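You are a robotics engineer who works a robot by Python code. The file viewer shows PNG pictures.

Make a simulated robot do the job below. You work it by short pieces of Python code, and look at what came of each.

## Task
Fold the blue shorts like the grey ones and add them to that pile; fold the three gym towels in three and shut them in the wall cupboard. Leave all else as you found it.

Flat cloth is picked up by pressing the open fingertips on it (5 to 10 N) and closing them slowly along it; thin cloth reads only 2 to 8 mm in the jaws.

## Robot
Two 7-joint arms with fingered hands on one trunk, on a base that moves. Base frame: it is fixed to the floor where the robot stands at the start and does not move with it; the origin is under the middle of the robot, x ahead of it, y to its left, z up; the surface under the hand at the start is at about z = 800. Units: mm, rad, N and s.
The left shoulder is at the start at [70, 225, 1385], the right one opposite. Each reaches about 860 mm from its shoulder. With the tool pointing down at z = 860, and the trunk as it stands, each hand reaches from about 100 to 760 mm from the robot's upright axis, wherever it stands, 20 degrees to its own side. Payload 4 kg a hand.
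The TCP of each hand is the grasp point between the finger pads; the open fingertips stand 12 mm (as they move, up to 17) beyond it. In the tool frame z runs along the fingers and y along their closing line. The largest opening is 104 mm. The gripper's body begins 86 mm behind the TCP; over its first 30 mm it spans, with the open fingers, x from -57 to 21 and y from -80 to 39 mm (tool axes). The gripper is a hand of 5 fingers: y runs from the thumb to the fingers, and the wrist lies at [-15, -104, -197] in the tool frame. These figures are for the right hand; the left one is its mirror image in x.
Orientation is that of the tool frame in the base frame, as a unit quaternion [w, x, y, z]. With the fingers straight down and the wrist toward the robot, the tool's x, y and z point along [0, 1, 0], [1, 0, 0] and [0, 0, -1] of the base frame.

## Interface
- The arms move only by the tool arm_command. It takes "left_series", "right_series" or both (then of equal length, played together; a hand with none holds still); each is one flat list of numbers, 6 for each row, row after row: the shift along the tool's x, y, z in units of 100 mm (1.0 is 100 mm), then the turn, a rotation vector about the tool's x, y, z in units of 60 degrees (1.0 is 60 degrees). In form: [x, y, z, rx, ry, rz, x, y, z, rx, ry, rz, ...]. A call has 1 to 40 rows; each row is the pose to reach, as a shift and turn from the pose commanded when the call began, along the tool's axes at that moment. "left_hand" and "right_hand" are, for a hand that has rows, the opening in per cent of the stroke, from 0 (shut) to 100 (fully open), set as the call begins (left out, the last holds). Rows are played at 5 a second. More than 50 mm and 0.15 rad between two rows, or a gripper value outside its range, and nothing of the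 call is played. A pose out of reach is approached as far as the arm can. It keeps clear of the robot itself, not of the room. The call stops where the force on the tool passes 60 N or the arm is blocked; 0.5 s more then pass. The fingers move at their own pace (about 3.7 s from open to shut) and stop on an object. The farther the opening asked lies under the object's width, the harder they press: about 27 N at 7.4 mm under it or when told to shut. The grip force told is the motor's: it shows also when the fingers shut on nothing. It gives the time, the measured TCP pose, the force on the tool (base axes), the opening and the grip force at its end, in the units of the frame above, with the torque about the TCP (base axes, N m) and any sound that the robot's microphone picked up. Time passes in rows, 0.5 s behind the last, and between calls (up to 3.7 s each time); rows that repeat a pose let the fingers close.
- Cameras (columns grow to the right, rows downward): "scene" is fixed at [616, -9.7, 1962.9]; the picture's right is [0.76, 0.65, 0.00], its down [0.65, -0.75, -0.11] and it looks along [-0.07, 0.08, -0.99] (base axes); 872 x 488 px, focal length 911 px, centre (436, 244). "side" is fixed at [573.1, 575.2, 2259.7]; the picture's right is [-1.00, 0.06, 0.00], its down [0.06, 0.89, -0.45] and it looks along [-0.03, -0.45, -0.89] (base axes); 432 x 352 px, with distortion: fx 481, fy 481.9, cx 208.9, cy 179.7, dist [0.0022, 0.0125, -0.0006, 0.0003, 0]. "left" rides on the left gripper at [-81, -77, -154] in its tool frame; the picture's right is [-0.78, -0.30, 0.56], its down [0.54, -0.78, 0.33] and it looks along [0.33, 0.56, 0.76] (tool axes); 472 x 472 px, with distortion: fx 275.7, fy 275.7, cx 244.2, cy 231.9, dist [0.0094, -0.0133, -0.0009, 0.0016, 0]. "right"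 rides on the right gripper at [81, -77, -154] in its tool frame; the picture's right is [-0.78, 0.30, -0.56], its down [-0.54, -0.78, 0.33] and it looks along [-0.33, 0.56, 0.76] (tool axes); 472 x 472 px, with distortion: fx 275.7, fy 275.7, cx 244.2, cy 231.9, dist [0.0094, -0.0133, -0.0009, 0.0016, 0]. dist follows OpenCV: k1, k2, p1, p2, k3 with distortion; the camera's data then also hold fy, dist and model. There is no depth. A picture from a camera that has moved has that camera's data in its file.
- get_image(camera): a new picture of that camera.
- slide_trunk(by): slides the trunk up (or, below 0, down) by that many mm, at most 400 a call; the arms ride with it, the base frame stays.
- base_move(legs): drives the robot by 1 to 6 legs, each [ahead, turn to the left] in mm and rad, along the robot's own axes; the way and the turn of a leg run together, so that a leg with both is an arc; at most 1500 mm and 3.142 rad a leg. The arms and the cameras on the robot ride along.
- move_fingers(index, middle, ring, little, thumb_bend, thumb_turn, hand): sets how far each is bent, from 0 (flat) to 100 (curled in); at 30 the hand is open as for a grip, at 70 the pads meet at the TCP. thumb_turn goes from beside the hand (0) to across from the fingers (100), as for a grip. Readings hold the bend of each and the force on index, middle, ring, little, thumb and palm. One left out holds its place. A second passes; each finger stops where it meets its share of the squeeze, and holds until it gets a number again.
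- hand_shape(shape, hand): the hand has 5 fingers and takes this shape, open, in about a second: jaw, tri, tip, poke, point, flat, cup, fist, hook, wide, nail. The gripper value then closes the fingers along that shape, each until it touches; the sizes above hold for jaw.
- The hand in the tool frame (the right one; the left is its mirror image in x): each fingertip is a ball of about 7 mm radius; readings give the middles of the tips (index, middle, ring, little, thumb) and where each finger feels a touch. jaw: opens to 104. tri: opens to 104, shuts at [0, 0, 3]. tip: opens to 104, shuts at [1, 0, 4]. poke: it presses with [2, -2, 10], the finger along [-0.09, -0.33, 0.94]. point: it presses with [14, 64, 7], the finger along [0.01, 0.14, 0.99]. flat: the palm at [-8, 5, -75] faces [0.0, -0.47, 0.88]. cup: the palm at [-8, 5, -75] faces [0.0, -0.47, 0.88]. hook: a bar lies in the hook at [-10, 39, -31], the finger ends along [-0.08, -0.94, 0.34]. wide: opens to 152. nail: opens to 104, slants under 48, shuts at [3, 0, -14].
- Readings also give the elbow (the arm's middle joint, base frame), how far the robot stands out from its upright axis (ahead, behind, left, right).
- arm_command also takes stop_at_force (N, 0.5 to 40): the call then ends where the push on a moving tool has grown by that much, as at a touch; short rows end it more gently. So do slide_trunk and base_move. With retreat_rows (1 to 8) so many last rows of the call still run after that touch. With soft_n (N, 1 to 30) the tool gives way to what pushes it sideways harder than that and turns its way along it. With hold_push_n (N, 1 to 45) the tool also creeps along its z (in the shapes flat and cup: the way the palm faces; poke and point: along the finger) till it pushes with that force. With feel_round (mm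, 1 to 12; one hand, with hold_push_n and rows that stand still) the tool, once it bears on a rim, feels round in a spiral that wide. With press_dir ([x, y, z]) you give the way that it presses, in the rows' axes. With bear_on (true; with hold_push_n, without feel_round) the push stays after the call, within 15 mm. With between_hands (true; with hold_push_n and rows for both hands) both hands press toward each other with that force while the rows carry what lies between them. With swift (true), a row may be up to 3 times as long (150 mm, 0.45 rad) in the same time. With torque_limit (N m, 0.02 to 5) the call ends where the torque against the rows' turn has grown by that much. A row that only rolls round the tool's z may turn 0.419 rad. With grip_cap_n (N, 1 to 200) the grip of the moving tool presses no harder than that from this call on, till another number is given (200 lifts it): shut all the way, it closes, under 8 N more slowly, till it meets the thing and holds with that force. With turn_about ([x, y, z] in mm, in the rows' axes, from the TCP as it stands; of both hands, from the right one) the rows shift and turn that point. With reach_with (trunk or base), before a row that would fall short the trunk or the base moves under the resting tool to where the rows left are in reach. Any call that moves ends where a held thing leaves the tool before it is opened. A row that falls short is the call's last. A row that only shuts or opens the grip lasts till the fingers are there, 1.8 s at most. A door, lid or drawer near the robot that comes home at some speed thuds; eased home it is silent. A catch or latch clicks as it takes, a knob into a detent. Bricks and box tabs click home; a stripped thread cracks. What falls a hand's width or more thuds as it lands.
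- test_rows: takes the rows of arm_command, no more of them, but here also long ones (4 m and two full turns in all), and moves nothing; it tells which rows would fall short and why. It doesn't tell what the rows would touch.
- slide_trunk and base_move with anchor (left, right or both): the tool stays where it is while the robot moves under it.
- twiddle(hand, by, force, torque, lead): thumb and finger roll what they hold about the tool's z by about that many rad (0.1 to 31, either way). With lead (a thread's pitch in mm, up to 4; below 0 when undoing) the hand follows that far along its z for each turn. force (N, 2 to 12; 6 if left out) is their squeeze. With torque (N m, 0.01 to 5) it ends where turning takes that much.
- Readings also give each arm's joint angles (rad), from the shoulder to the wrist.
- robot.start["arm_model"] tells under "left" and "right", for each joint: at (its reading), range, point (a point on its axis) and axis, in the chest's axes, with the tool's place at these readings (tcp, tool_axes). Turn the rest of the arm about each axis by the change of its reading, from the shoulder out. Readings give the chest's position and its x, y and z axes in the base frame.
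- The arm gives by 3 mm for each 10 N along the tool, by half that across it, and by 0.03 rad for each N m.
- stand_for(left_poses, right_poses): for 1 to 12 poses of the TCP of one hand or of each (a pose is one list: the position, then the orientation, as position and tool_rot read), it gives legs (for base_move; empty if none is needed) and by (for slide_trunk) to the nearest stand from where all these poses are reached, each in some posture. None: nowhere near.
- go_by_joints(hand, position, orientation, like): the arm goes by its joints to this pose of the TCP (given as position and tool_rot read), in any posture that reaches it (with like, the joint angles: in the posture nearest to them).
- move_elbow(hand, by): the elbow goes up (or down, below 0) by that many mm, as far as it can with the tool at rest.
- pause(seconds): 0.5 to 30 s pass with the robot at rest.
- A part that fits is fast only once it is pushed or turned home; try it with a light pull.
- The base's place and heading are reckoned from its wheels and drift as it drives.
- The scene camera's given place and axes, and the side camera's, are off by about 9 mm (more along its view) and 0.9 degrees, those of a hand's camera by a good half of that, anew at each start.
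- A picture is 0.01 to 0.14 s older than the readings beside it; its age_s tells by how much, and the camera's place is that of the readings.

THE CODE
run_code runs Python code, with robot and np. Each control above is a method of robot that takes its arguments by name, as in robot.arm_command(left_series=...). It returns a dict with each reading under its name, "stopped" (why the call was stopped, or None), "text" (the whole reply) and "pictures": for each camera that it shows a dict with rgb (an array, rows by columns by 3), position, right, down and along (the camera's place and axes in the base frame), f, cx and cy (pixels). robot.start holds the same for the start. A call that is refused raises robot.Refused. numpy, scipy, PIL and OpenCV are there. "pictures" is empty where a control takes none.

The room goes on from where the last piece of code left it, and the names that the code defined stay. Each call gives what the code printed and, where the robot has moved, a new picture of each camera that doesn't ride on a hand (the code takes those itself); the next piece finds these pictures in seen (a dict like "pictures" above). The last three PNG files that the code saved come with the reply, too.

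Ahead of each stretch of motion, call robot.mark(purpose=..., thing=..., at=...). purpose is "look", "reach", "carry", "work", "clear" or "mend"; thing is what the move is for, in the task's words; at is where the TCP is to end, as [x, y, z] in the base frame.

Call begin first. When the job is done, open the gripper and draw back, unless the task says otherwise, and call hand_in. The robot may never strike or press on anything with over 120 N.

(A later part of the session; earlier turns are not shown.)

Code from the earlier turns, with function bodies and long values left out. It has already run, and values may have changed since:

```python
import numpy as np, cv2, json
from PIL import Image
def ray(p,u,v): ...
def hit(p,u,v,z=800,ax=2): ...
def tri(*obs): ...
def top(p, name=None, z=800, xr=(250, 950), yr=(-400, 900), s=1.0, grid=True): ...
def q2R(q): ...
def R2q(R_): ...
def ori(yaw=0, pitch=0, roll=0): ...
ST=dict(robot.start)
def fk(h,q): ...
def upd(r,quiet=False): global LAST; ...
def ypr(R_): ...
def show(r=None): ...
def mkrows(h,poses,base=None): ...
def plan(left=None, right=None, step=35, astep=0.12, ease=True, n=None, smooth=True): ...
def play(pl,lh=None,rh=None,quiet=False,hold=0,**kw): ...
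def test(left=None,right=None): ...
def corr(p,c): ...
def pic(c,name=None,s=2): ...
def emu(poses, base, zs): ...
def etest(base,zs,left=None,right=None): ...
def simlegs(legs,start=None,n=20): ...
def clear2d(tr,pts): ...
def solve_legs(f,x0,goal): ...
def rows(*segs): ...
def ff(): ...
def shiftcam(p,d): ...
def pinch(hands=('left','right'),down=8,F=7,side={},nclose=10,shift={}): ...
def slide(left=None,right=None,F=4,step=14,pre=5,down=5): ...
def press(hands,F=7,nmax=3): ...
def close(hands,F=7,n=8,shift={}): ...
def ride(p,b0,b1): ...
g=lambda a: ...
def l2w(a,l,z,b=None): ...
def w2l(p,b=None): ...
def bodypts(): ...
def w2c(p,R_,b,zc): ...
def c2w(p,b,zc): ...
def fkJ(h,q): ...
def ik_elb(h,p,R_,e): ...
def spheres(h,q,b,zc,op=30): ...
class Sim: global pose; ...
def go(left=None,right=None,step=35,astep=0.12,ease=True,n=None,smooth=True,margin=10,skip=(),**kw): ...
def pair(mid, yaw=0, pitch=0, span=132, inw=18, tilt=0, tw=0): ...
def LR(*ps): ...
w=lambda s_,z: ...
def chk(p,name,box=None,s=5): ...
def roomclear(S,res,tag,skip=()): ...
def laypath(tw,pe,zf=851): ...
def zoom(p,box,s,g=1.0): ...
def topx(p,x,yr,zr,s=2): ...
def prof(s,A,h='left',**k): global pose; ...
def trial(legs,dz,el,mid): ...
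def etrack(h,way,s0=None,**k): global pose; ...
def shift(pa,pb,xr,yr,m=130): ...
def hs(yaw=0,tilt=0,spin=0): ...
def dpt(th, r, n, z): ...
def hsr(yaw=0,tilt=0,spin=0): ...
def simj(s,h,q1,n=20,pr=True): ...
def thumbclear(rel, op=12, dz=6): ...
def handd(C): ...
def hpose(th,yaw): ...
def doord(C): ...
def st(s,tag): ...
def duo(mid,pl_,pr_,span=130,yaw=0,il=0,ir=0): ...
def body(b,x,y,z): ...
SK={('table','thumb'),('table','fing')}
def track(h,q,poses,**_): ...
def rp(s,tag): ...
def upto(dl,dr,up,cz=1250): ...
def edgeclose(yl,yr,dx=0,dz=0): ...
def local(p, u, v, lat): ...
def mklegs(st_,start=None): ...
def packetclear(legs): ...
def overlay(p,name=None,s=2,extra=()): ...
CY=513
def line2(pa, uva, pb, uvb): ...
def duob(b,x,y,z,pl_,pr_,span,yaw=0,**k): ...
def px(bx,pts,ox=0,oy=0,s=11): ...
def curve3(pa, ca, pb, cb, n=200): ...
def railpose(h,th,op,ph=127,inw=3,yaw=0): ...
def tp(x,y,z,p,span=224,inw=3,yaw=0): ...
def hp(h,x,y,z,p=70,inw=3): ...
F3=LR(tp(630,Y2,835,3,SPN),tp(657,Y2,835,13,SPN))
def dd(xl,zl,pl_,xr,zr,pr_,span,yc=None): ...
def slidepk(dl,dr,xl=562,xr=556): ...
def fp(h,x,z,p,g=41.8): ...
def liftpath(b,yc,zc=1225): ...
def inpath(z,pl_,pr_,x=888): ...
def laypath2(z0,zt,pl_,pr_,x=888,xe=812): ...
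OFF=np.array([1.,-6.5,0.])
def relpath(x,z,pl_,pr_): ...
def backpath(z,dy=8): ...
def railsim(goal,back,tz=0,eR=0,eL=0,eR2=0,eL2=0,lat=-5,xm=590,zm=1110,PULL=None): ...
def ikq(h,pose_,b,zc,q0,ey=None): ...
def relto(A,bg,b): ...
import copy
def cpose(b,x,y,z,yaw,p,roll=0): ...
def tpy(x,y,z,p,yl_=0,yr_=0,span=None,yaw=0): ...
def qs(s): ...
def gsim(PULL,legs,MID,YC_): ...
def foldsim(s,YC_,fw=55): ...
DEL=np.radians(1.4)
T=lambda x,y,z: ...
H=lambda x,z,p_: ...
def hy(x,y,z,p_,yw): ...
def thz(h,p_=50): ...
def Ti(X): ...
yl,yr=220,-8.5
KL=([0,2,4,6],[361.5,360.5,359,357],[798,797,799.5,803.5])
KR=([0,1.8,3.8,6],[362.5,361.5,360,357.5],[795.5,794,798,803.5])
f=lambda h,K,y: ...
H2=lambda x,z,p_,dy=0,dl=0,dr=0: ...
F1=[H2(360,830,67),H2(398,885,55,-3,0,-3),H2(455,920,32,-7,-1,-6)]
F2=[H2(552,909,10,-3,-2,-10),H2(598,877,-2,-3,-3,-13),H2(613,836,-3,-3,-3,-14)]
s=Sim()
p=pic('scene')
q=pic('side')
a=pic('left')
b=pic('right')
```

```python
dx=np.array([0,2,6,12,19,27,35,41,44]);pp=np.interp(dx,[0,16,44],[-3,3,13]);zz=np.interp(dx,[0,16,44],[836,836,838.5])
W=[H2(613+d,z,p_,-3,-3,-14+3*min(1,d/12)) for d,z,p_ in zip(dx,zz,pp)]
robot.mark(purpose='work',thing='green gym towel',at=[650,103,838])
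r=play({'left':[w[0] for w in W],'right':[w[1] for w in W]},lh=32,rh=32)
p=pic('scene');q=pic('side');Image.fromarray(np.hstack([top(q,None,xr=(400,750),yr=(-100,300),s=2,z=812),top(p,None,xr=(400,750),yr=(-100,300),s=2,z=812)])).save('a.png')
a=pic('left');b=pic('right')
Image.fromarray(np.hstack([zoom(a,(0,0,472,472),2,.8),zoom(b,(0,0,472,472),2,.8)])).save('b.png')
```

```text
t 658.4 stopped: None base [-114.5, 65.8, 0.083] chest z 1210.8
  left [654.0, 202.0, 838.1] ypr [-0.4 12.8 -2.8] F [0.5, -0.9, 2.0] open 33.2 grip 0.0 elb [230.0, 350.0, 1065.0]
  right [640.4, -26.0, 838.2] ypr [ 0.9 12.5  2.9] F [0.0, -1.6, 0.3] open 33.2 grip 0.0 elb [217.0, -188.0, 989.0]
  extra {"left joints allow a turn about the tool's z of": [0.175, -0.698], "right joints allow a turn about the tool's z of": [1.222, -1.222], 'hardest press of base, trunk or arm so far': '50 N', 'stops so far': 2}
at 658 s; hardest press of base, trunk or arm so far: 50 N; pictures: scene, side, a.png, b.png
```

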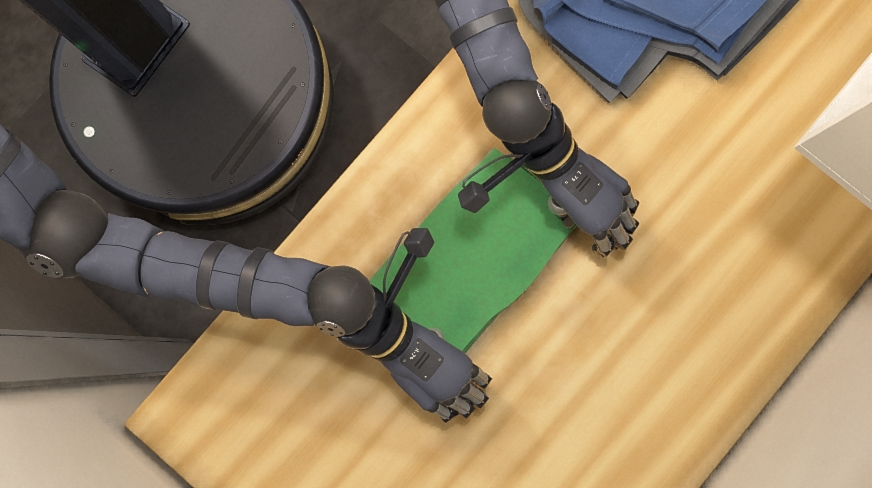

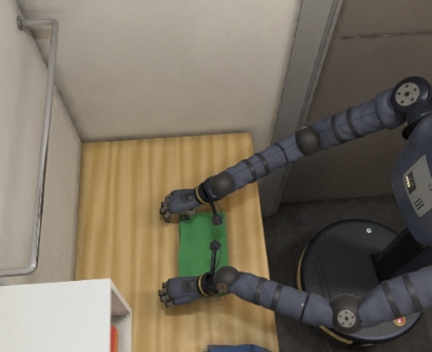

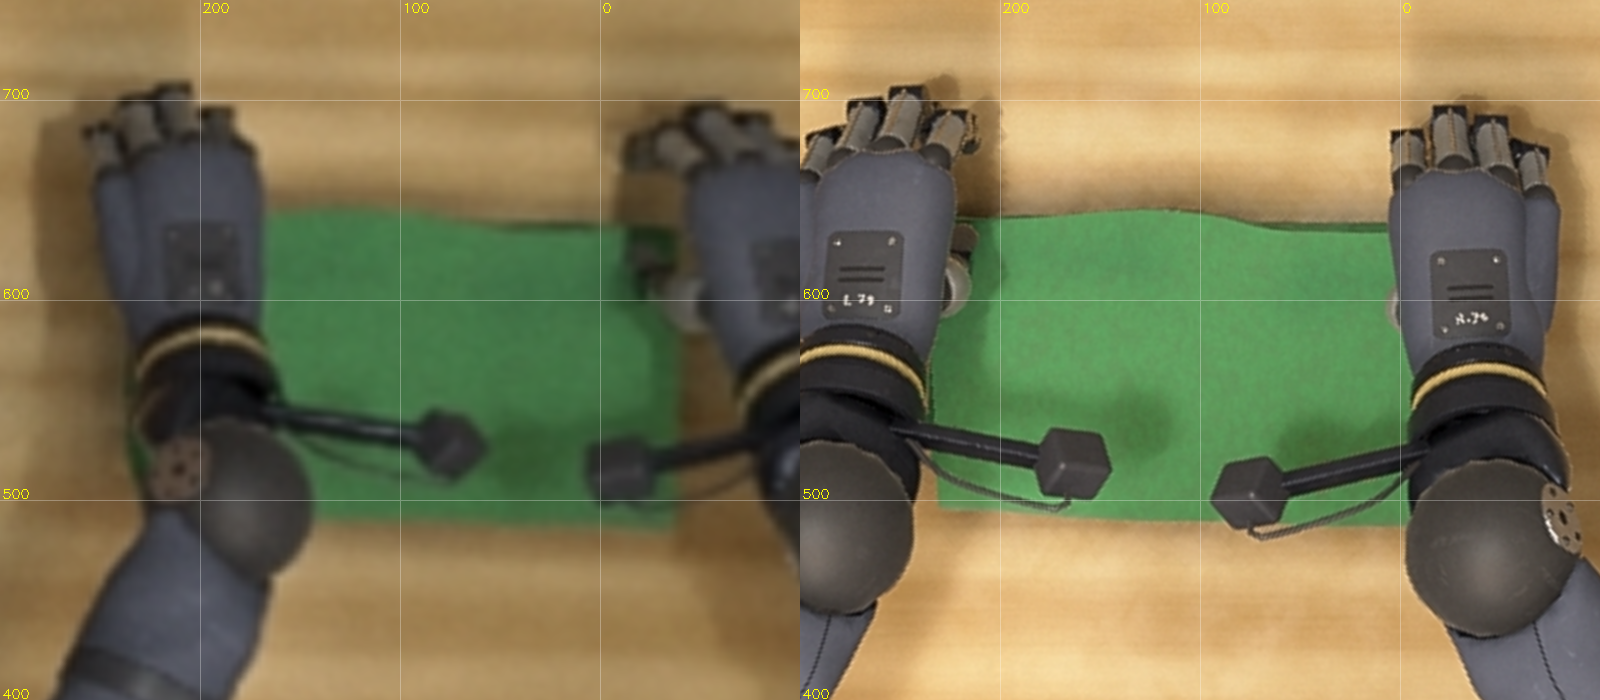

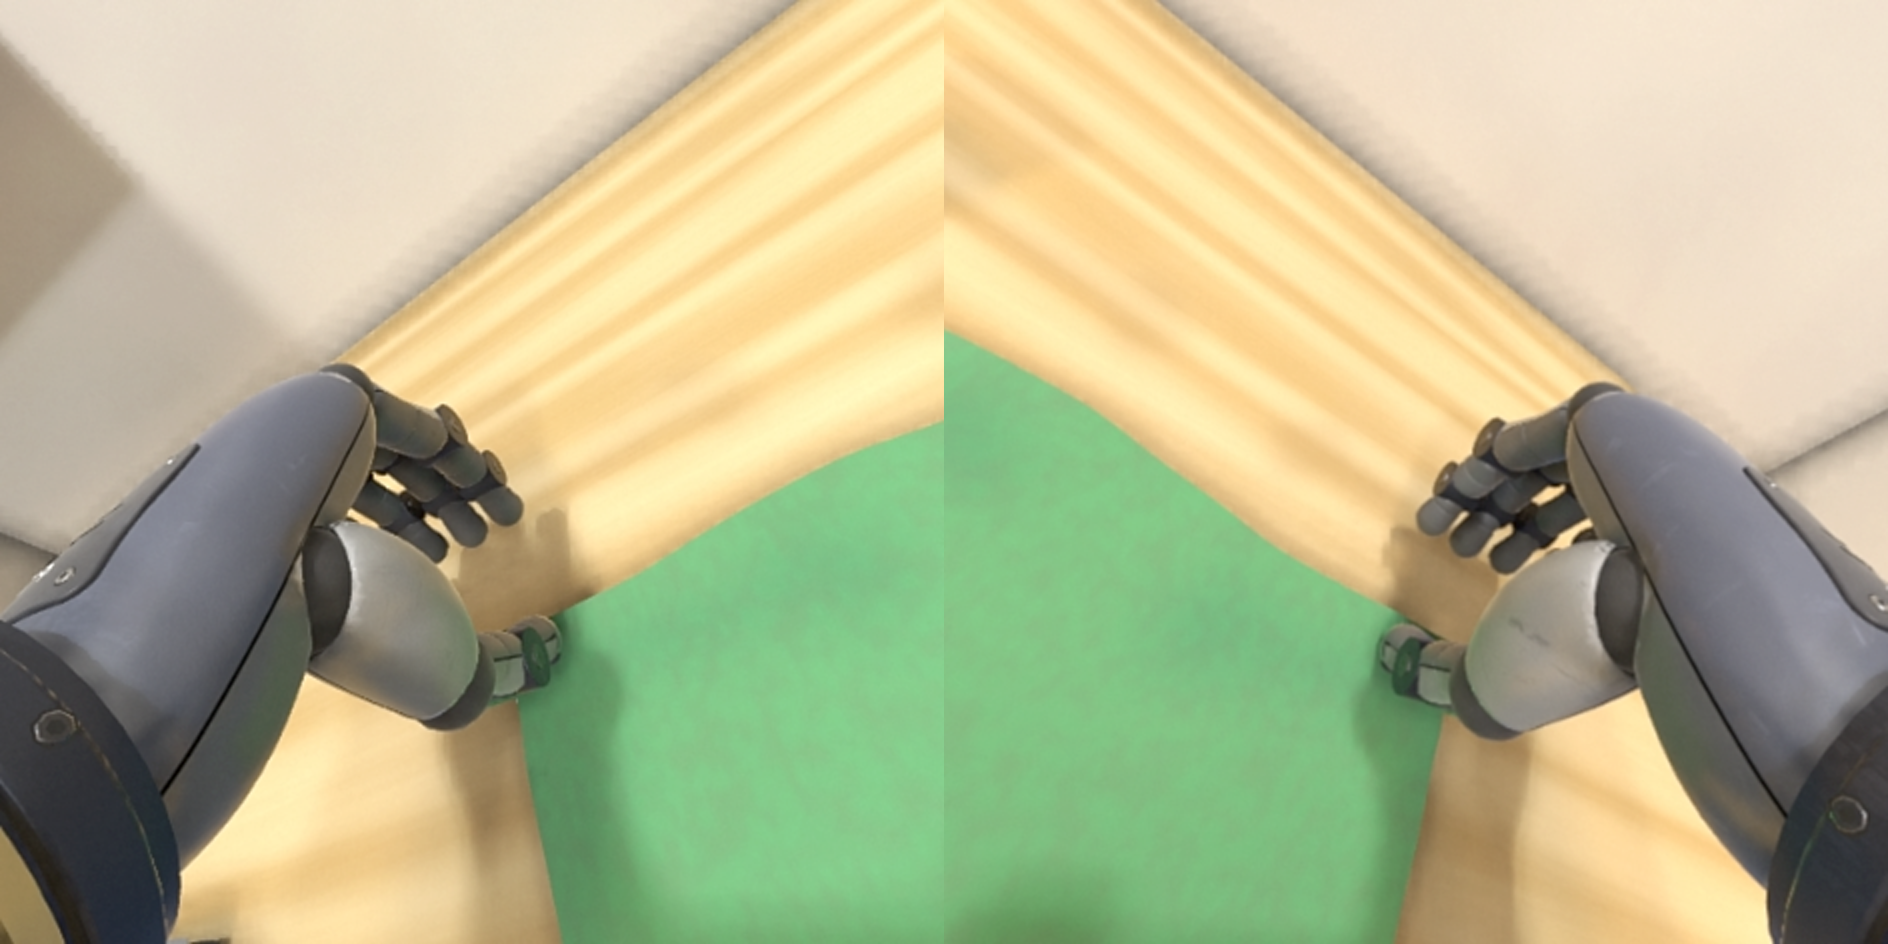

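```python
YC=99
W=[dd(652,862,20,638,864,26,226,101),dd(620,878,32,610,882,48,196),dd(566,860,42,560,864,59,138)]
pl1=plan(**LR(*W),step=26);pl2=slidepk(143,138)
pl={h:pl1[h]+pl2[h] for h in pl1}
s=Sim();s.skip=SK;s.play(pl);print(s.res['self']);rp(s,'slide');qs(s)
robot.mark(purpose='carry',thing='green gym towel',at=[418,99,839])
r=play(pl)
print(ST['left_joint angles'],ST['right_joint angles'])
p=pic('scene');q=pic('side');Image.fromarray(np.hstack([top(q,None,xr=(280,600),yr=(-100,300),s=2,z=808),top(p,None,xr=(280,600),yr=(-100,300),s=2,z=808)])).save('a.png')
a=pic('left');b=pic('right')
Image.fromarray(np.hstack([zoom(a,(0,0,472,472),2,.8),zoom(b,(0,0,472,472),2,.8)])).save('b.png')
```

```text
(-4, '7', 'cam/cam')
   slide {'table': (21, 'r12', 'wrist'), 'self': (-4, '7', 'cam/cam')} L [ 61. 445. 943.] R [ -42. -197.  884.] q4 1.84 1.72 q6 -1.11 -0.74 []
      q [ 0.45  0.49 -1.24  1.84 -0.8  -1.11  1.52] [-0.11  0.16 -0.63  1.72 -1.7  -0.74  1.74]
t 663.3 stopped: None base [-114.5, 65.8, 0.083] chest z 1210.8
  left [417.2, 157.9, 837.6] ypr [ 0.1 41.9 -0.2] F [2.3, 2.9, 4.0] open 33.6 grip 0.1 elb [68.0, 448.0, 948.0]
  right [413.6, 22.5, 840.6] ypr [-0.1 59.4 -0. ] F [2.1, -1.1, 3.6] open 33.2 grip 0.1 elb [-13.0, -224.0, 888.0]
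  extra {"left joints allow a turn about the tool's z of": [2.094, -1.571], "right joints allow a turn about the tool's z of": [0.873, -4.189], 'hardest press of base, trunk or arm so far': '50 N', 'stops so far': 2}
[0.475, 0.503, -1.274, 1.845, -0.787, -1.134, 1.548] [-0.026, 0.258, -0.766, 1.714, -1.597, -0.874, 1.737]
at 663 s; hardest press of base, trunk or arm so far: 50 N; pictures: scene, side, a.png, b.png
```

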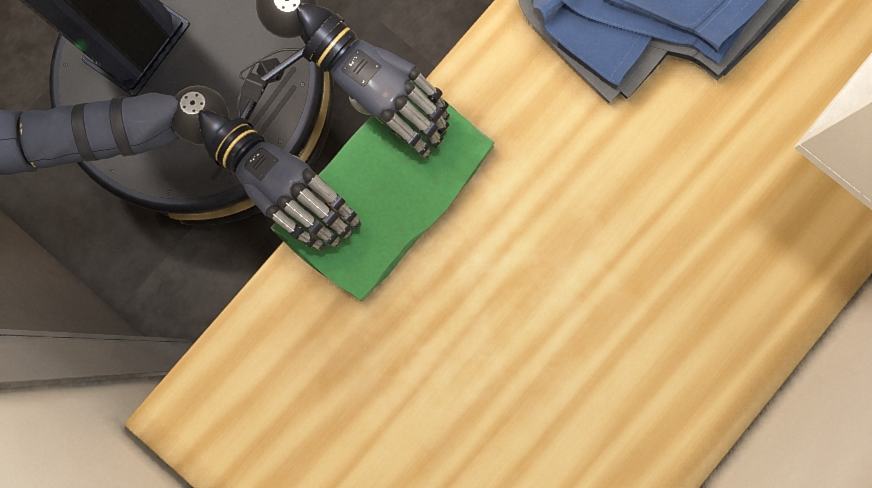

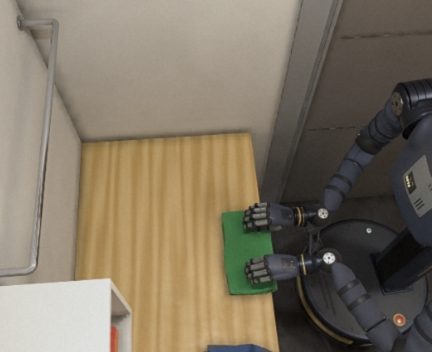

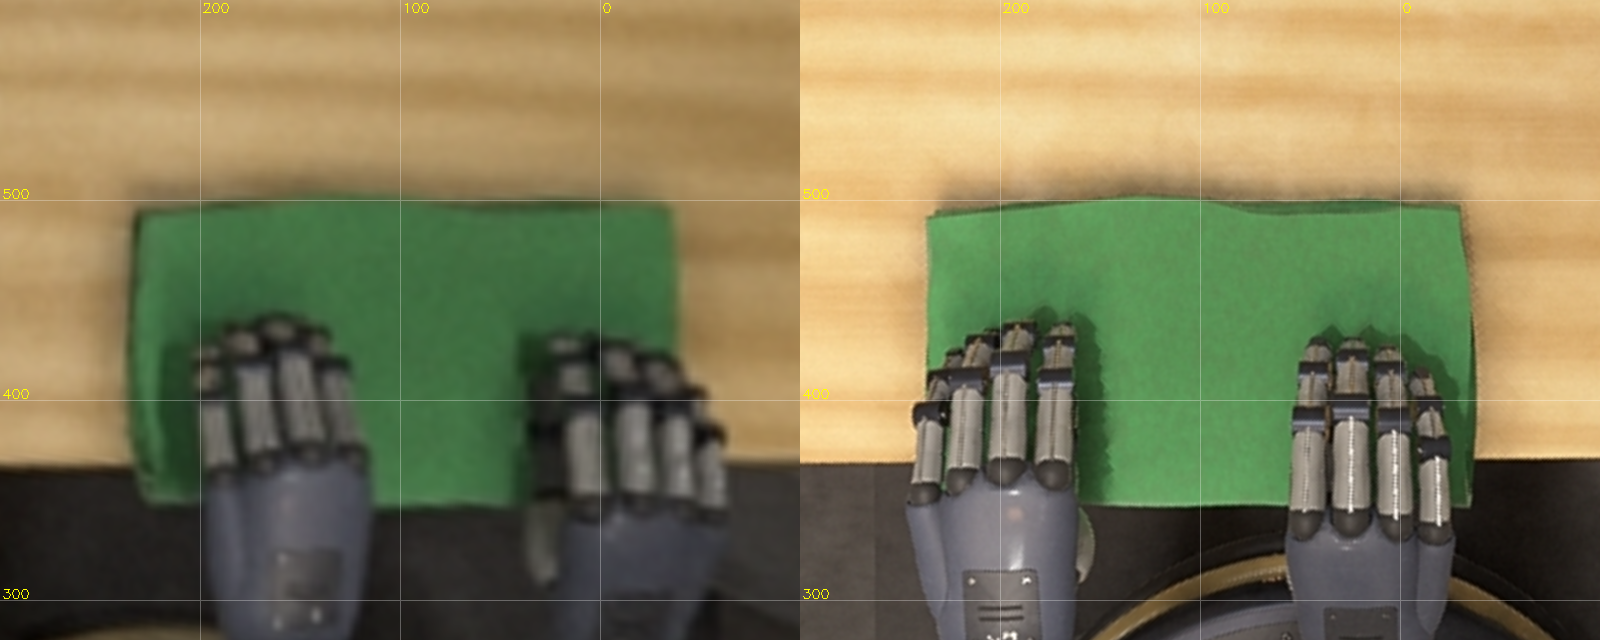

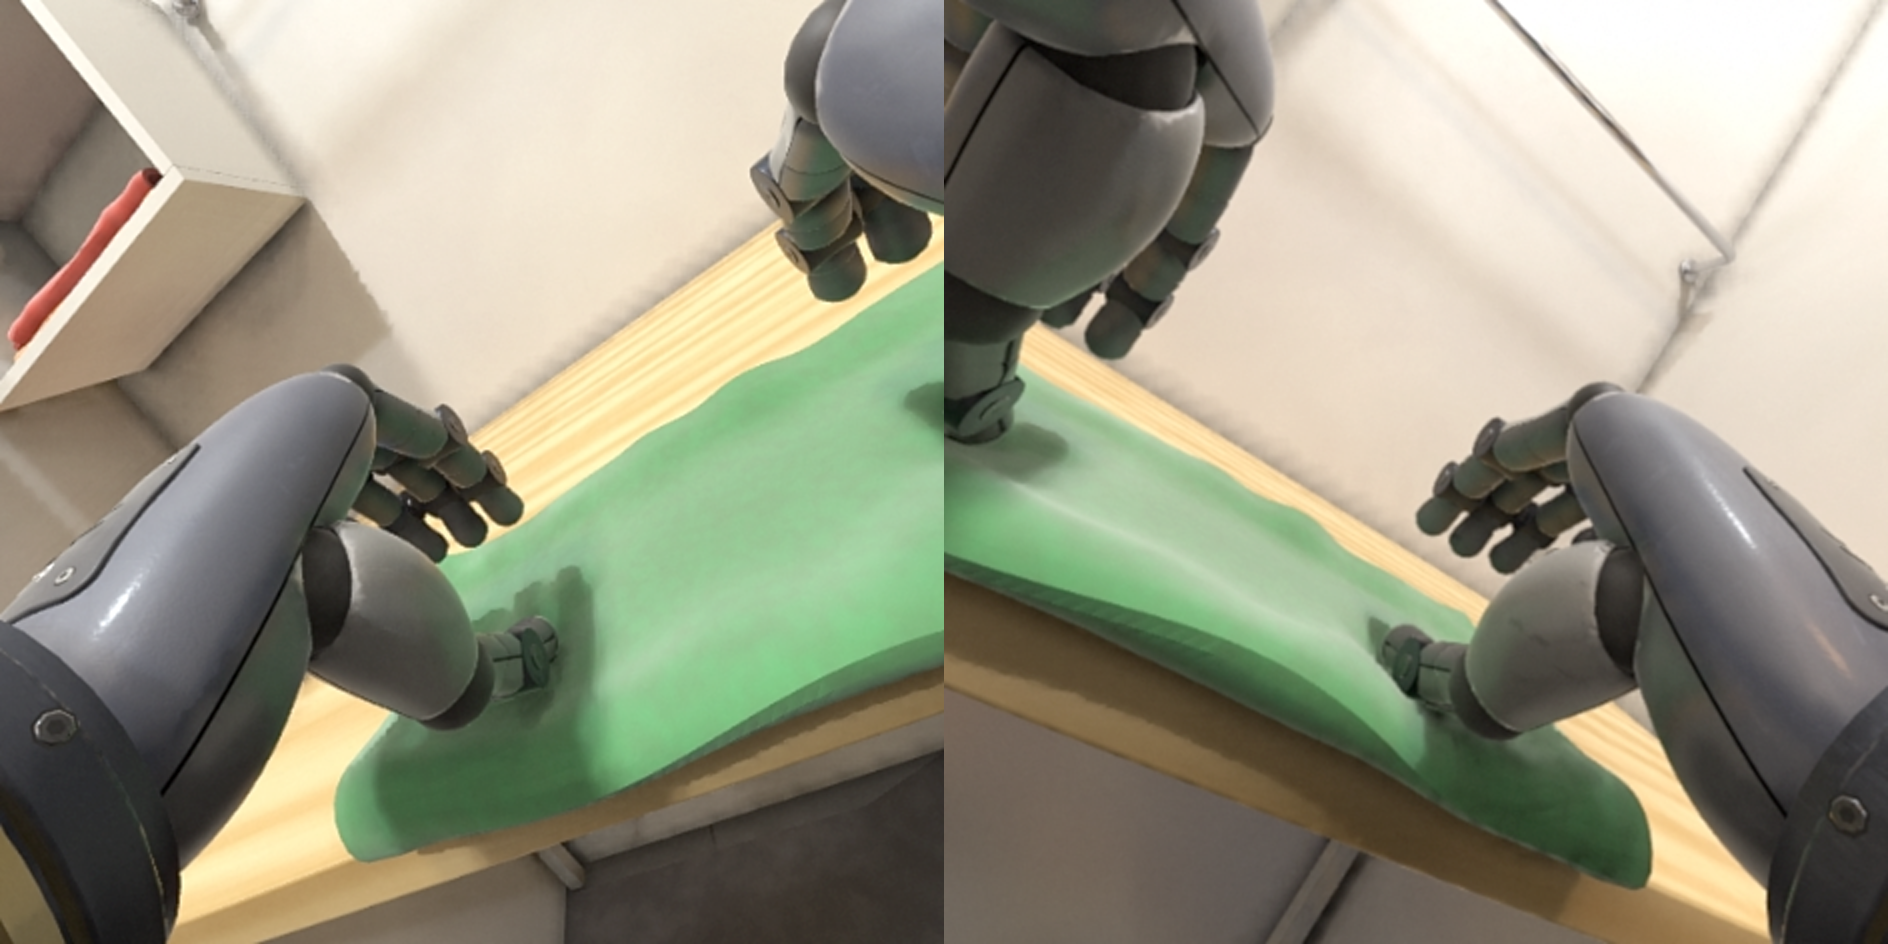

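```python
W0=[dd(419,837.3+dz,42,418,841.3+dz,59,136) for dz in(3,10,20)]
r=play({'left':[w[0] for w in W0],'right':[w[1] for w in W0]},quiet=True)
W=[dd(408,871,43,405,875,60,136),dd(383,875,44,375,878,61,136),dd(355,853,46,345,852,63,136),dd(350,817,47,340,808,64,136),dd(361,805,47,352,795,64,136),dd(376,802.6,47,369.2,790.8,64,136)]
pl=plan(**LR(*W),step=17)
s=Sim();s.skip=SK;s.op={'left':69,'right':69};s.play(pl);print(s.res['self'],len(pl['left']));rp(s,'round');qs(s)
robot.mark(purpose='reach',thing='green gym towel',at=[372,99,797])
r=play(pl,lh=66,rh=66)
p=pic('scene');q=pic('side');Image.fromarray(np.hstack([top(q,None,xr=(280,600),yr=(-100,300),s=2,z=808),top(p,None,xr=(280,600),yr=(-100,300),s=2,z=808)])).save('a.png')
a=pic('left');b=pic('right')
Image.fromarray(np.hstack([zoom(a,(0,0,472,472),2,.8),zoom(b,(0,0,472,472),2,.8)])).save('b.png')
```

```text
(-2, '0', 'cam/cam') 12
   round {'self': (-2, '0', 'cam/cam')} L [ 34. 449. 935.] R [ -31. -228.  889.] q4 1.79 1.54 q6 -1.16 -1.05 []
      q [ 0.36  0.51 -1.35  1.79 -1.06 -1.16  1.73] [-0.07  0.27 -0.88  1.54 -1.85 -1.05  2.02]
t 667.0 stopped: None base [-114.5, 65.8, 0.083] chest z 1210.8
  left [374.4, 159.3, 802.3] ypr [-0.3 46.9  0.2] F [0.3, 2.0, 2.3] open 67.6 grip 0.2 elb [36.0, 451.0, 936.0]
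  right [365.3, 23.7, 791.0] ypr [-0.1 64.   0.1] F [-0.4, -0.2, 0.3] open 69.2 grip 0.0 elb [-29.0, -228.0, 889.0]
  extra {"left joints allow a turn about the tool's z of": [2.269, -1.745], "right joints allow a turn about the tool's z of": [1.047, -1.047], 'hardest press of base, trunk or arm so far': '50 N', 'stops so far': 2}
at 667 s; hardest press of base, trunk or arm so far: 50 N; pictures: scene, side, a.png, b.png
```

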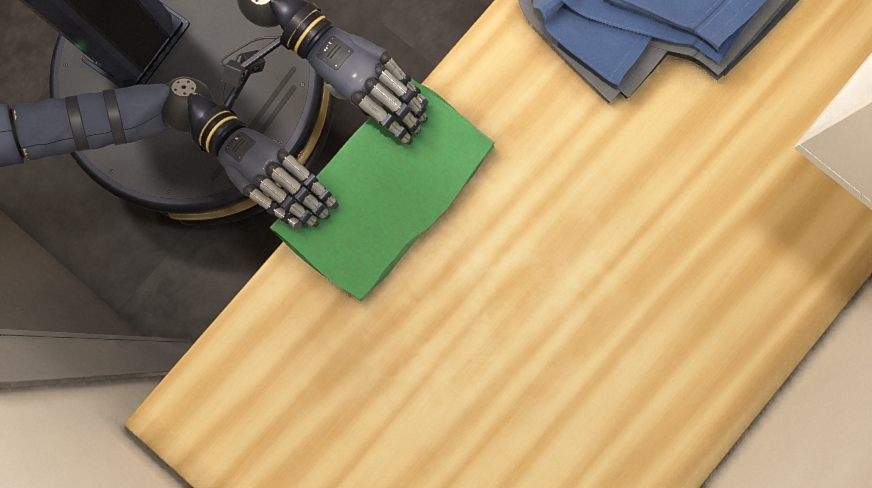

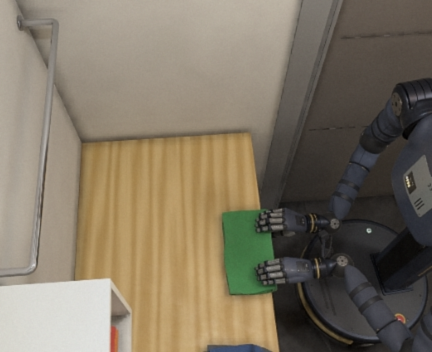

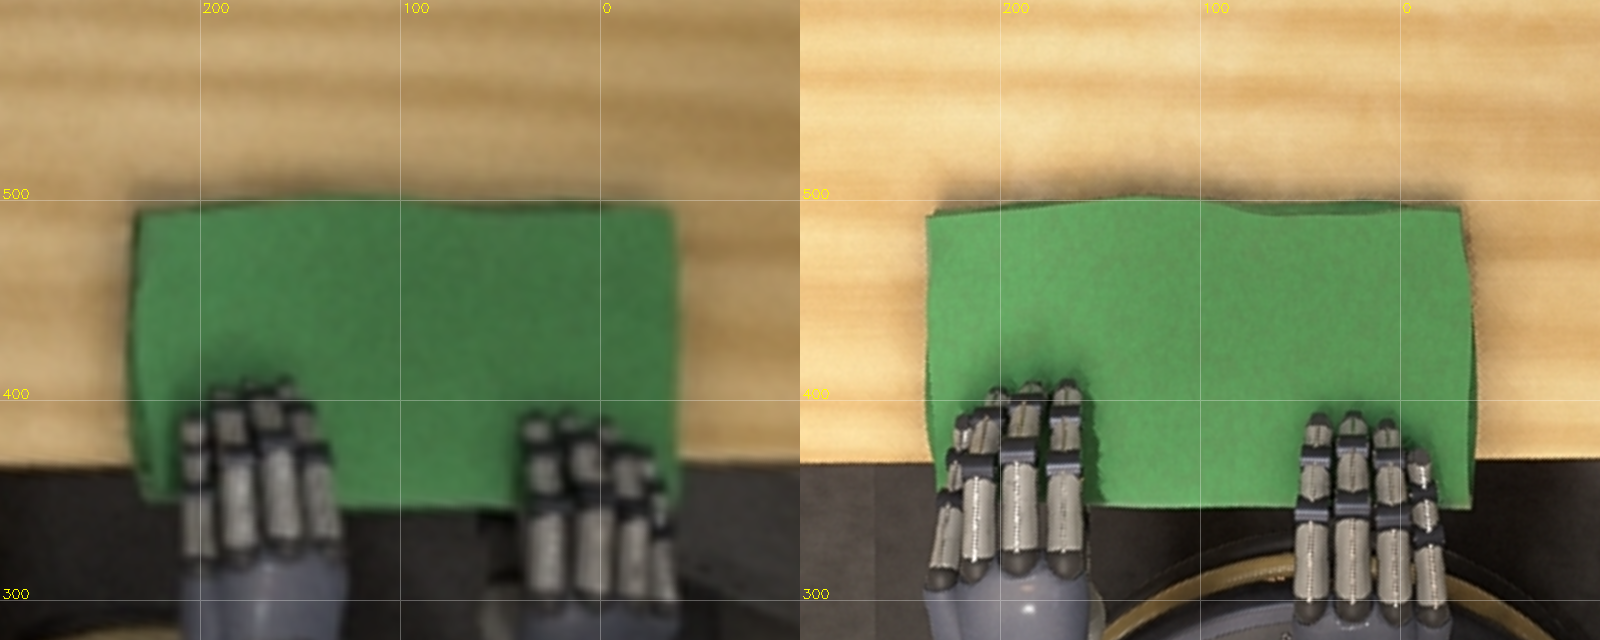

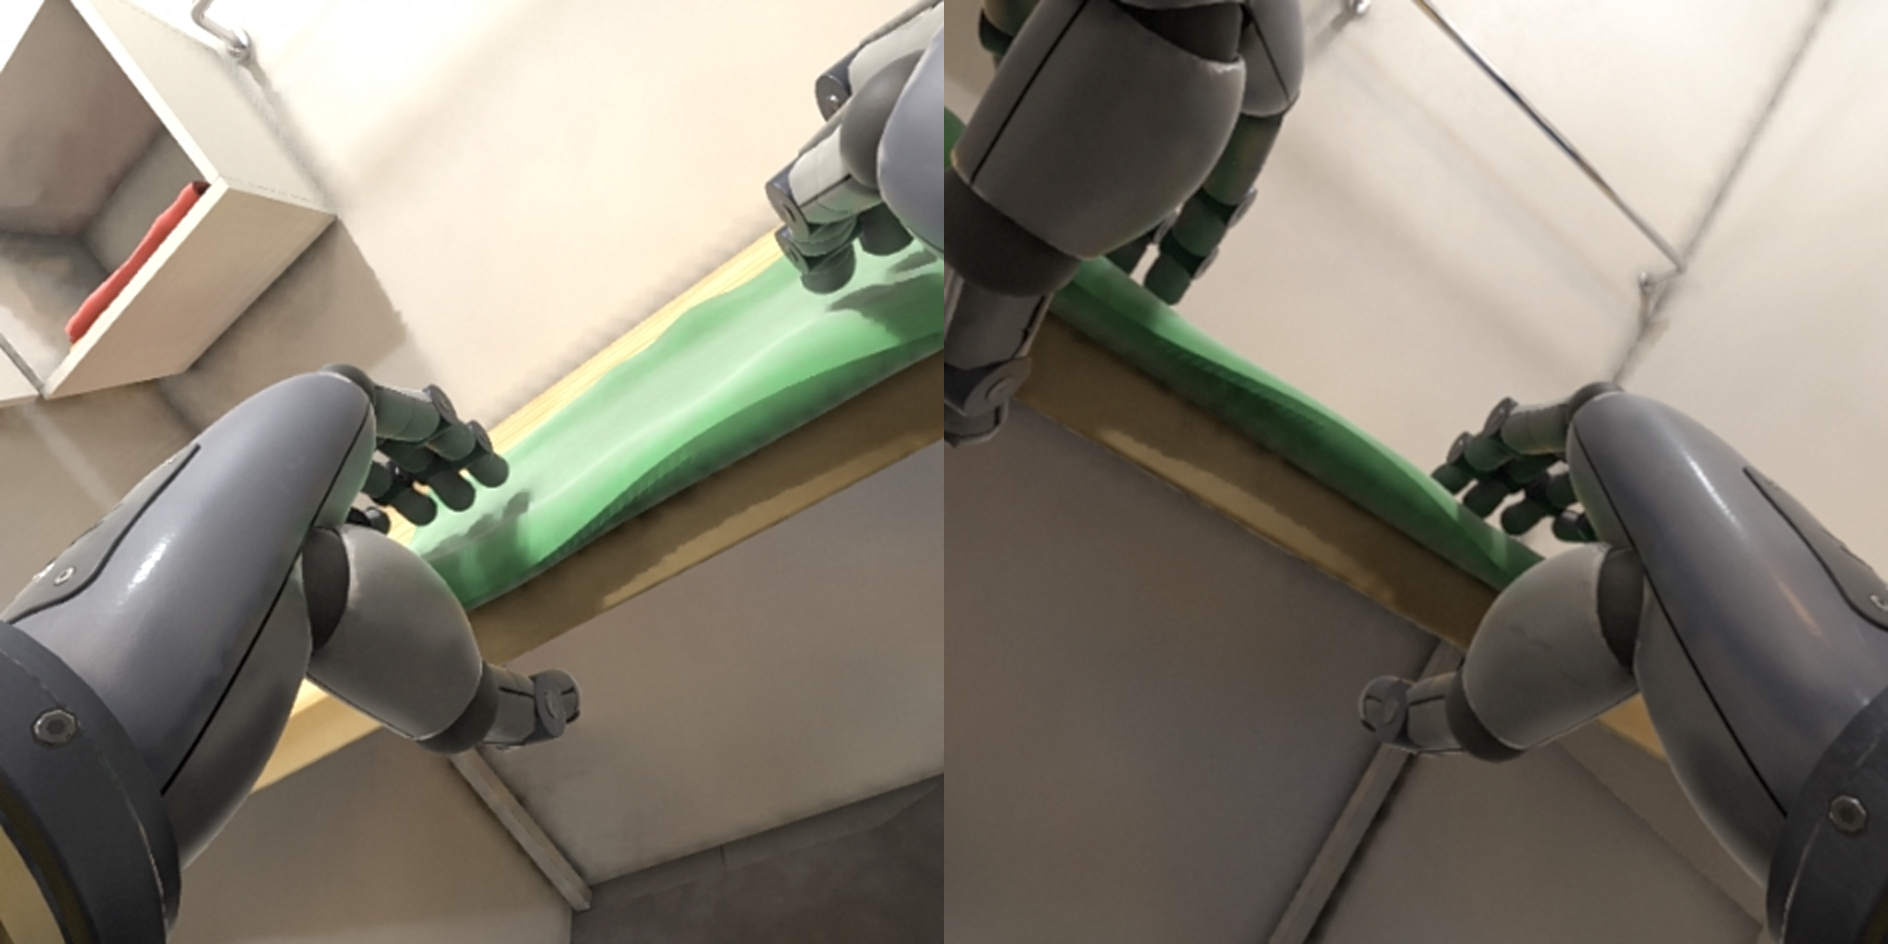

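```python
r=play(edgeclose(YC+68,YC-68),lh=0,rh=0)
p=pic('scene');q=pic('side');Image.fromarray(np.hstack([top(q,None,xr=(280,600),yr=(-100,300),s=2,z=808),top(p,None,xr=(280,600),yr=(-100,300),s=2,z=808)])).save('a.png')
a=pic('left');b=pic('right')
Image.fromarray(np.hstack([zoom(a,(0,0,472,472),2,.8),zoom(b,(0,0,472,472),2,.8)])).save('b.png')
```

```text
t 669.6 stopped: None base [-114.5, 65.8, 0.083] chest z 1211.0
  left [363.2, 158.7, 813.5] ypr [ 0.3 47.2  0.2] F [2.5, 2.1, 8.9] open 2.1 grip 0.1 elb [30.0, 453.0, 936.0]
  right [355.1, 23.5, 808.6] ypr [-0.1 64.2  0.1] F [1.8, 0.9, 6.0] open 1.1 grip 9.7 elb [-38.0, -234.0, 891.0]
  extra {'left_mean force': [2.1, 3.0, 5.48], 'right_mean force': [1.85, 0.15, 3.94], "left joints allow a turn about the tool's z of": [2.269, -1.745], "right joints allow a turn about the tool's z of": [0.873, -1.047], 'hardest press of base, trunk or arm so far': '50 N', 'stops so far': 2}
at 670 s; hardest press of base, trunk or arm so far: 50 N; pictures: scene, side, a.png, b.png
```

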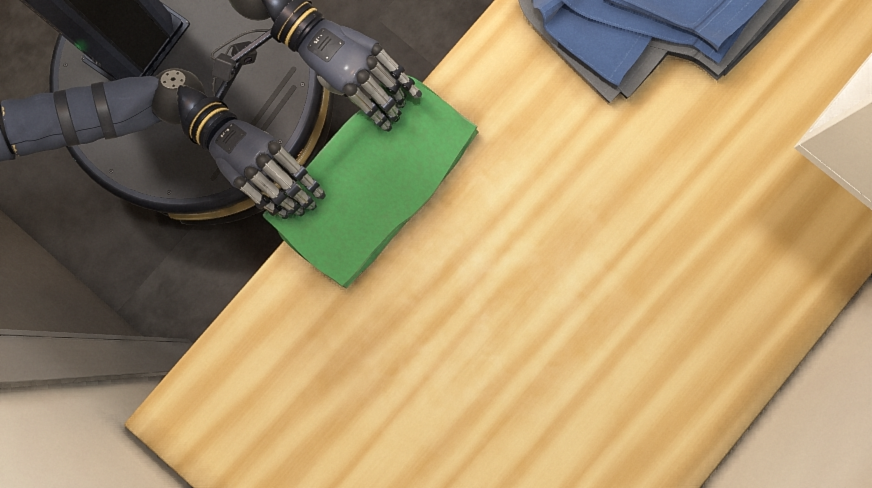

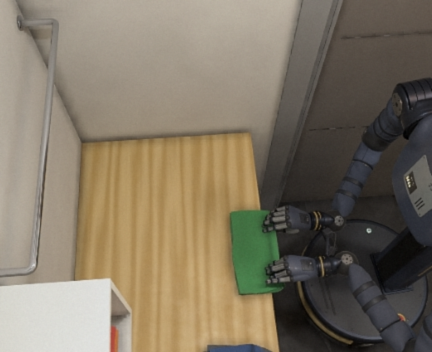

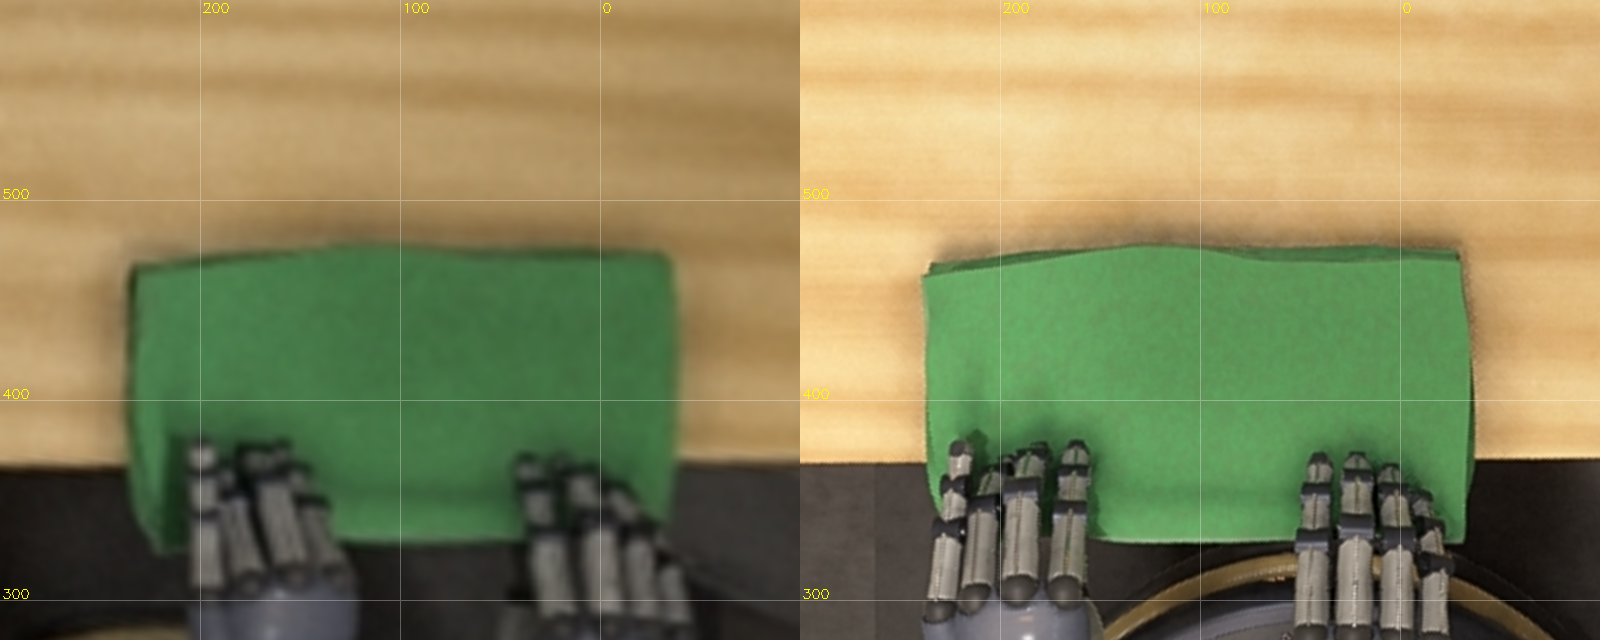

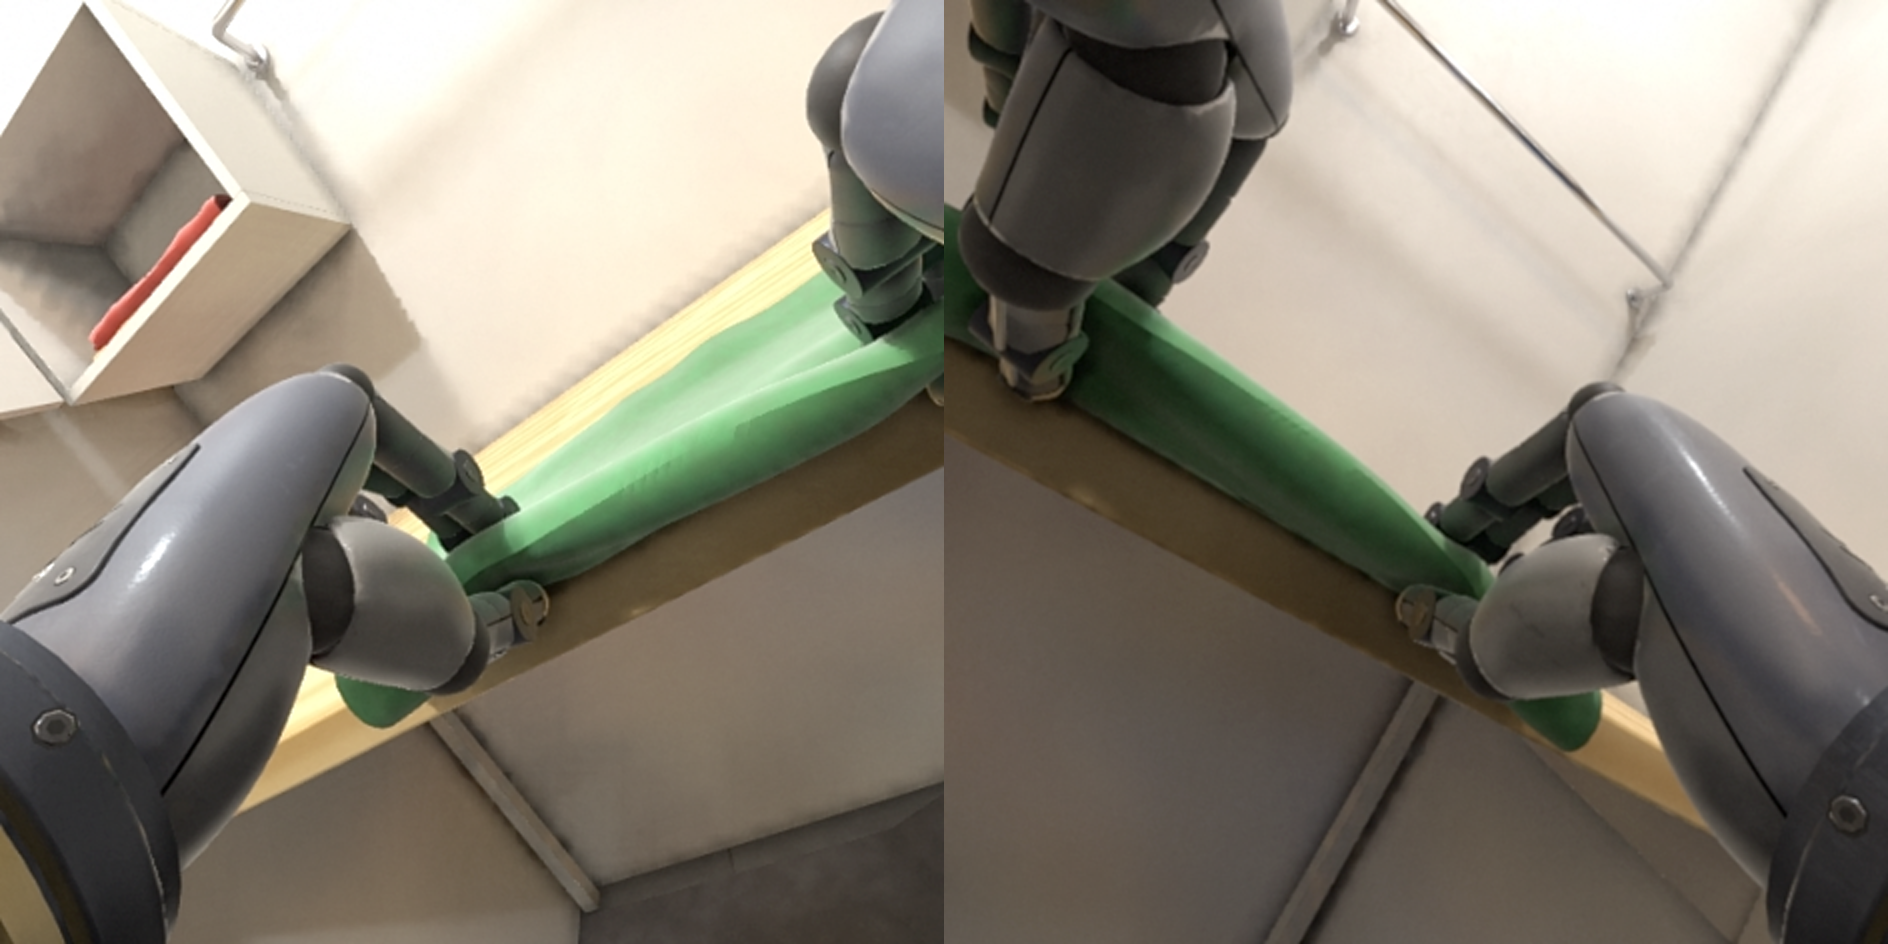

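```python
b=ST['robot x, y, heading']
def cupsim(s,z,pl_,pr_,eL=-88,eL2=-35,x=885,tz=0):
    if tz: s.trunk(tz)
    if eL: s.elbow('left',eL);rp(s,'eL')
    prof(s,inpath(z,pl_,pr_,x),step=24);print('     ',s.res['self']);rp(s,'in');qs(s)
    if eL2: s.elbow('left',eL2);rp(s,'eL2')
    prof(s,laypath3(z,1219,pl_,pr_,x,812),step=16);rp(s,'lay');qs(s)
    return s
def laypath3(z0,zt,pl_,pr_,x=888,xe=812): return LR(duo(T(x-3,CY,z0-20),pl_-6,pr_-6,136),duo(T(x-29,CY,zt+72),58,75,136),duo(T(xe+14,CY,zt+42),46,63,136),duo(T(xe,CY,zt+27),38,55,136))
DEL0=DEL;DEL=0;OFF0=OFF.copy()
s=Sim();s.skip=SK;s.op={'left':0,'right':0}
DEL=DEL0;s.go(**liftpath(b,YC),step=28);rp(s,'lift');qs(s);DEL=0
legs=mklegs((140,169,29));print(np.round(legs,3));s.base(legs);rp(s,'base')
for z,pl_,pr_ in[(1338,80,97),(1338,76,93),(1342,84,101)]:
    print(z,pl_,pr_);cupsim(copy.deepcopy(s),z,pl_,pr_)
DEL=DEL0
```

```text
lift {} L [ 208.  406. 1059.] R [ 120. -162.  915.] q4 2.28 2.41 q6 -1.53 -1.08 []
      q [ 1.04  0.32 -0.95  2.28 -0.24 -1.53  0.93] [ 0.4   0.1  -0.59  2.41 -0.86 -1.08  0.57]
[[4.28750e+01 2.78000e-01]
 [1.98297e+02 0.00000e+00]
 [2.67970e+01 1.45000e-01]]
   base {} L [ 292.  599. 1059.] R [444.  45. 915.] q4 2.28 2.41 q6 -1.53 -1.08 []
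1338 80 97
   eL {} L [293. 485. 970.] R [444.  45. 915.] q4 2.28 2.41 q6 -1.38 -1.08 []
  elb y [503, 530, 556, 585, 620, 627, 619, 606, 589, 568] q6 [-1.35, -1.19, -0.96, -0.73, -0.54, -0.4, -0.29, -0.19, -0.06, 0.09]
      (0, '10', 'cam/cam')
   in {'cdoor': (14, 'l11', 'fore'), 'cfloor': (9, 'r19', 'fore'), 'cceil': (10, 'l14', 'fing'), 'cright': (24, 'r19', 'fore'), 'stack': (-1, 'r19', 'wrist')} L [ 375.  549. 1177.] R [ 564.  164. 1092.] q4 0.69 1.03 q6 0.14 -0.95 []
      q [ 1.42  0.05 -0.76  0.69  0.38  0.14  0.47] [ 1.15 -0.04 -0.63  1.03 -1.6  -0.95  1.53]
   eL2 {'cfloor': (9, 'rE', 'fore'), 'cceil': (12, 'lE', 'fing'), 'cright': (24, 'rE', 'fore'), 'stack': (-1, 'rE', 'wrist')} L [ 395.  496. 1152.] R [ 564.  164. 1092.] q4 0.69 1.03 q6 0.27 -0.95 []
  elb y [518, 571, 543, 518, 517] q6 [0.24, 0.23, 0.66, 0.94, 1.1]
   lay {'cfloor': (11, 'r0', 'fore'), 'cceil': (17, 'l0', 'palm'), 'cright': (28, 'r0', 'fore'), 'stack': (0, 'r0', 'wrist')} L [ 387.  505. 1131.] R [ 529.  193. 1067.] q4 1.1 1.42 q6 1.1 -1.4 ['l2:err0 j7']
      q [ 1.26 -0.12 -0.07  1.1  -2.73  1.1   2.88] [ 1.06 -0.17 -0.55  1.42 -0.87 -1.4   0.78]
1338 76 93
   eL {} L [293. 485. 970.] R [444.  45. 915.] q4 2.28 2.41 q6 -1.38 -1.08 []
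  elb y [502, 529, 556, 585, 618, 625, 618, 607, 594, 578] q6 [-1.36, -1.23, -1.04, -0.84, -0.64, -0.5, -0.39, -0.28, -0.15, 0.02]
      (0, '10', 'cam/cam')
   in {'cdoor': (14, 'l10', 'fore'), 'cfloor': (24, 'r19', 'fore'), 'cceil': (6, 'l15', 'palm'), 'stack': (11, 'r19', 'wrist')} L [ 370.  560. 1191.] R [ 565.  165. 1094.] q4 0.72 1.07 q6 0.06 -0.96 []
      q [ 1.47  0.09 -0.89  0.72  0.65  0.06  0.33] [ 1.16 -0.04 -0.63  1.07 -1.48 -0.96  1.42]
   eL2 {'cfloor': (24, 'rE', 'fore'), 'cceil': (7, 'lE', 'palm'), 'stack': (11, 'rE', 'wrist')} L [ 380.  539. 1171.] R [ 565.  165. 1094.] q4 0.72 1.07 q6 0.11 -0.96 []
  elb y [567, 609, 612, 598, 577] q6 [0.05, -0.16, -0.16, -0.08, 0.04]
   lay {'cdoor': (13, 'l3', 'fore'), 'cfloor': (27, 'r0', 'fore'), 'cceil': (12, 'l0', 'palm'), 'stack': (11, 'r0', 'wrist')} L [ 300.  565. 1393.] R [ 529.  193. 1068.] q4 1.1 1.42 q6 0.04 -1.4 []
      q [ 2.21  0.2  -2.47  1.1  -0.02  0.04  2.5 ] [ 1.06 -0.17 -0.55  1.42 -0.87 -1.4   0.78]
1342 84 101
   eL {} L [293. 485. 970.] R [444.  45. 915.] q4 2.28 2.41 q6 -1.38 -1.08 []
  elb y [503, 529, 555, 581, 617, 624, 614, 599, 579, 555] q6 [-1.35, -1.16, -0.9, -0.65, -0.45, -0.31, -0.21, -0.1, 0.02, 0.18]
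      (0, '10', 'cam/cam')
   in {'cdoor': (19, 'l11', 'fore'), 'cfloor': (-4, 'r19', 'fore'), 'cceil': (9, 'l15', 'fing'), 'cright': (18, 'r19', 'fore'), 'stack': (-9, 'r19', 'wrist')} L [ 382.  535. 1169.] R [ 565.  164. 1093.] q4 0.64 0.98 q6 0.22 -0.96 []
      q [ 1.39 -0.   -0.62  0.64  0.17  0.22  0.54] [ 1.16 -0.04 -0.63  0.98 -1.72 -0.96  1.63]
   eL2 {'cfloor': (-4, 'rE', 'fore'), 'cceil': (10, 'lE', 'fing'), 'cright': (18, 'rE', 'fore'), 'stack': (-9, 'rE', 'wrist')} L [ 396.  496. 1154.] R [ 565.  164. 1093.] q4 0.64 0.98 q6 0.3 -0.96 []
  elb y [516, 594, 617, 608, 583] q6 [0.25, -0.06, -0.17, -0.12, -0.0]
   lay {'cdoor': (11, 'l4', 'fore'), 'cfloor': (-1, 'r0', 'fore'), 'cceil': (16, 'l0', 'fing'), 'cright': (22, 'r0', 'fore'), 'stack': (-9, 'r0', 'wrist')} L [ 301.  564. 1394.] R [ 529.  192. 1068.] q4 1.1 1.42 q6 0.04 -1.4 []
      q [ 2.21  0.2  -2.48  1.1   0.1   0.04  2.39] [ 1.06 -0.17 -0.55  1.42 -0.87 -1.4   0.78]
at 670 s; hardest press of base, trunk or arm so far: 50 N; pictures: none, as the robot has not moved
```

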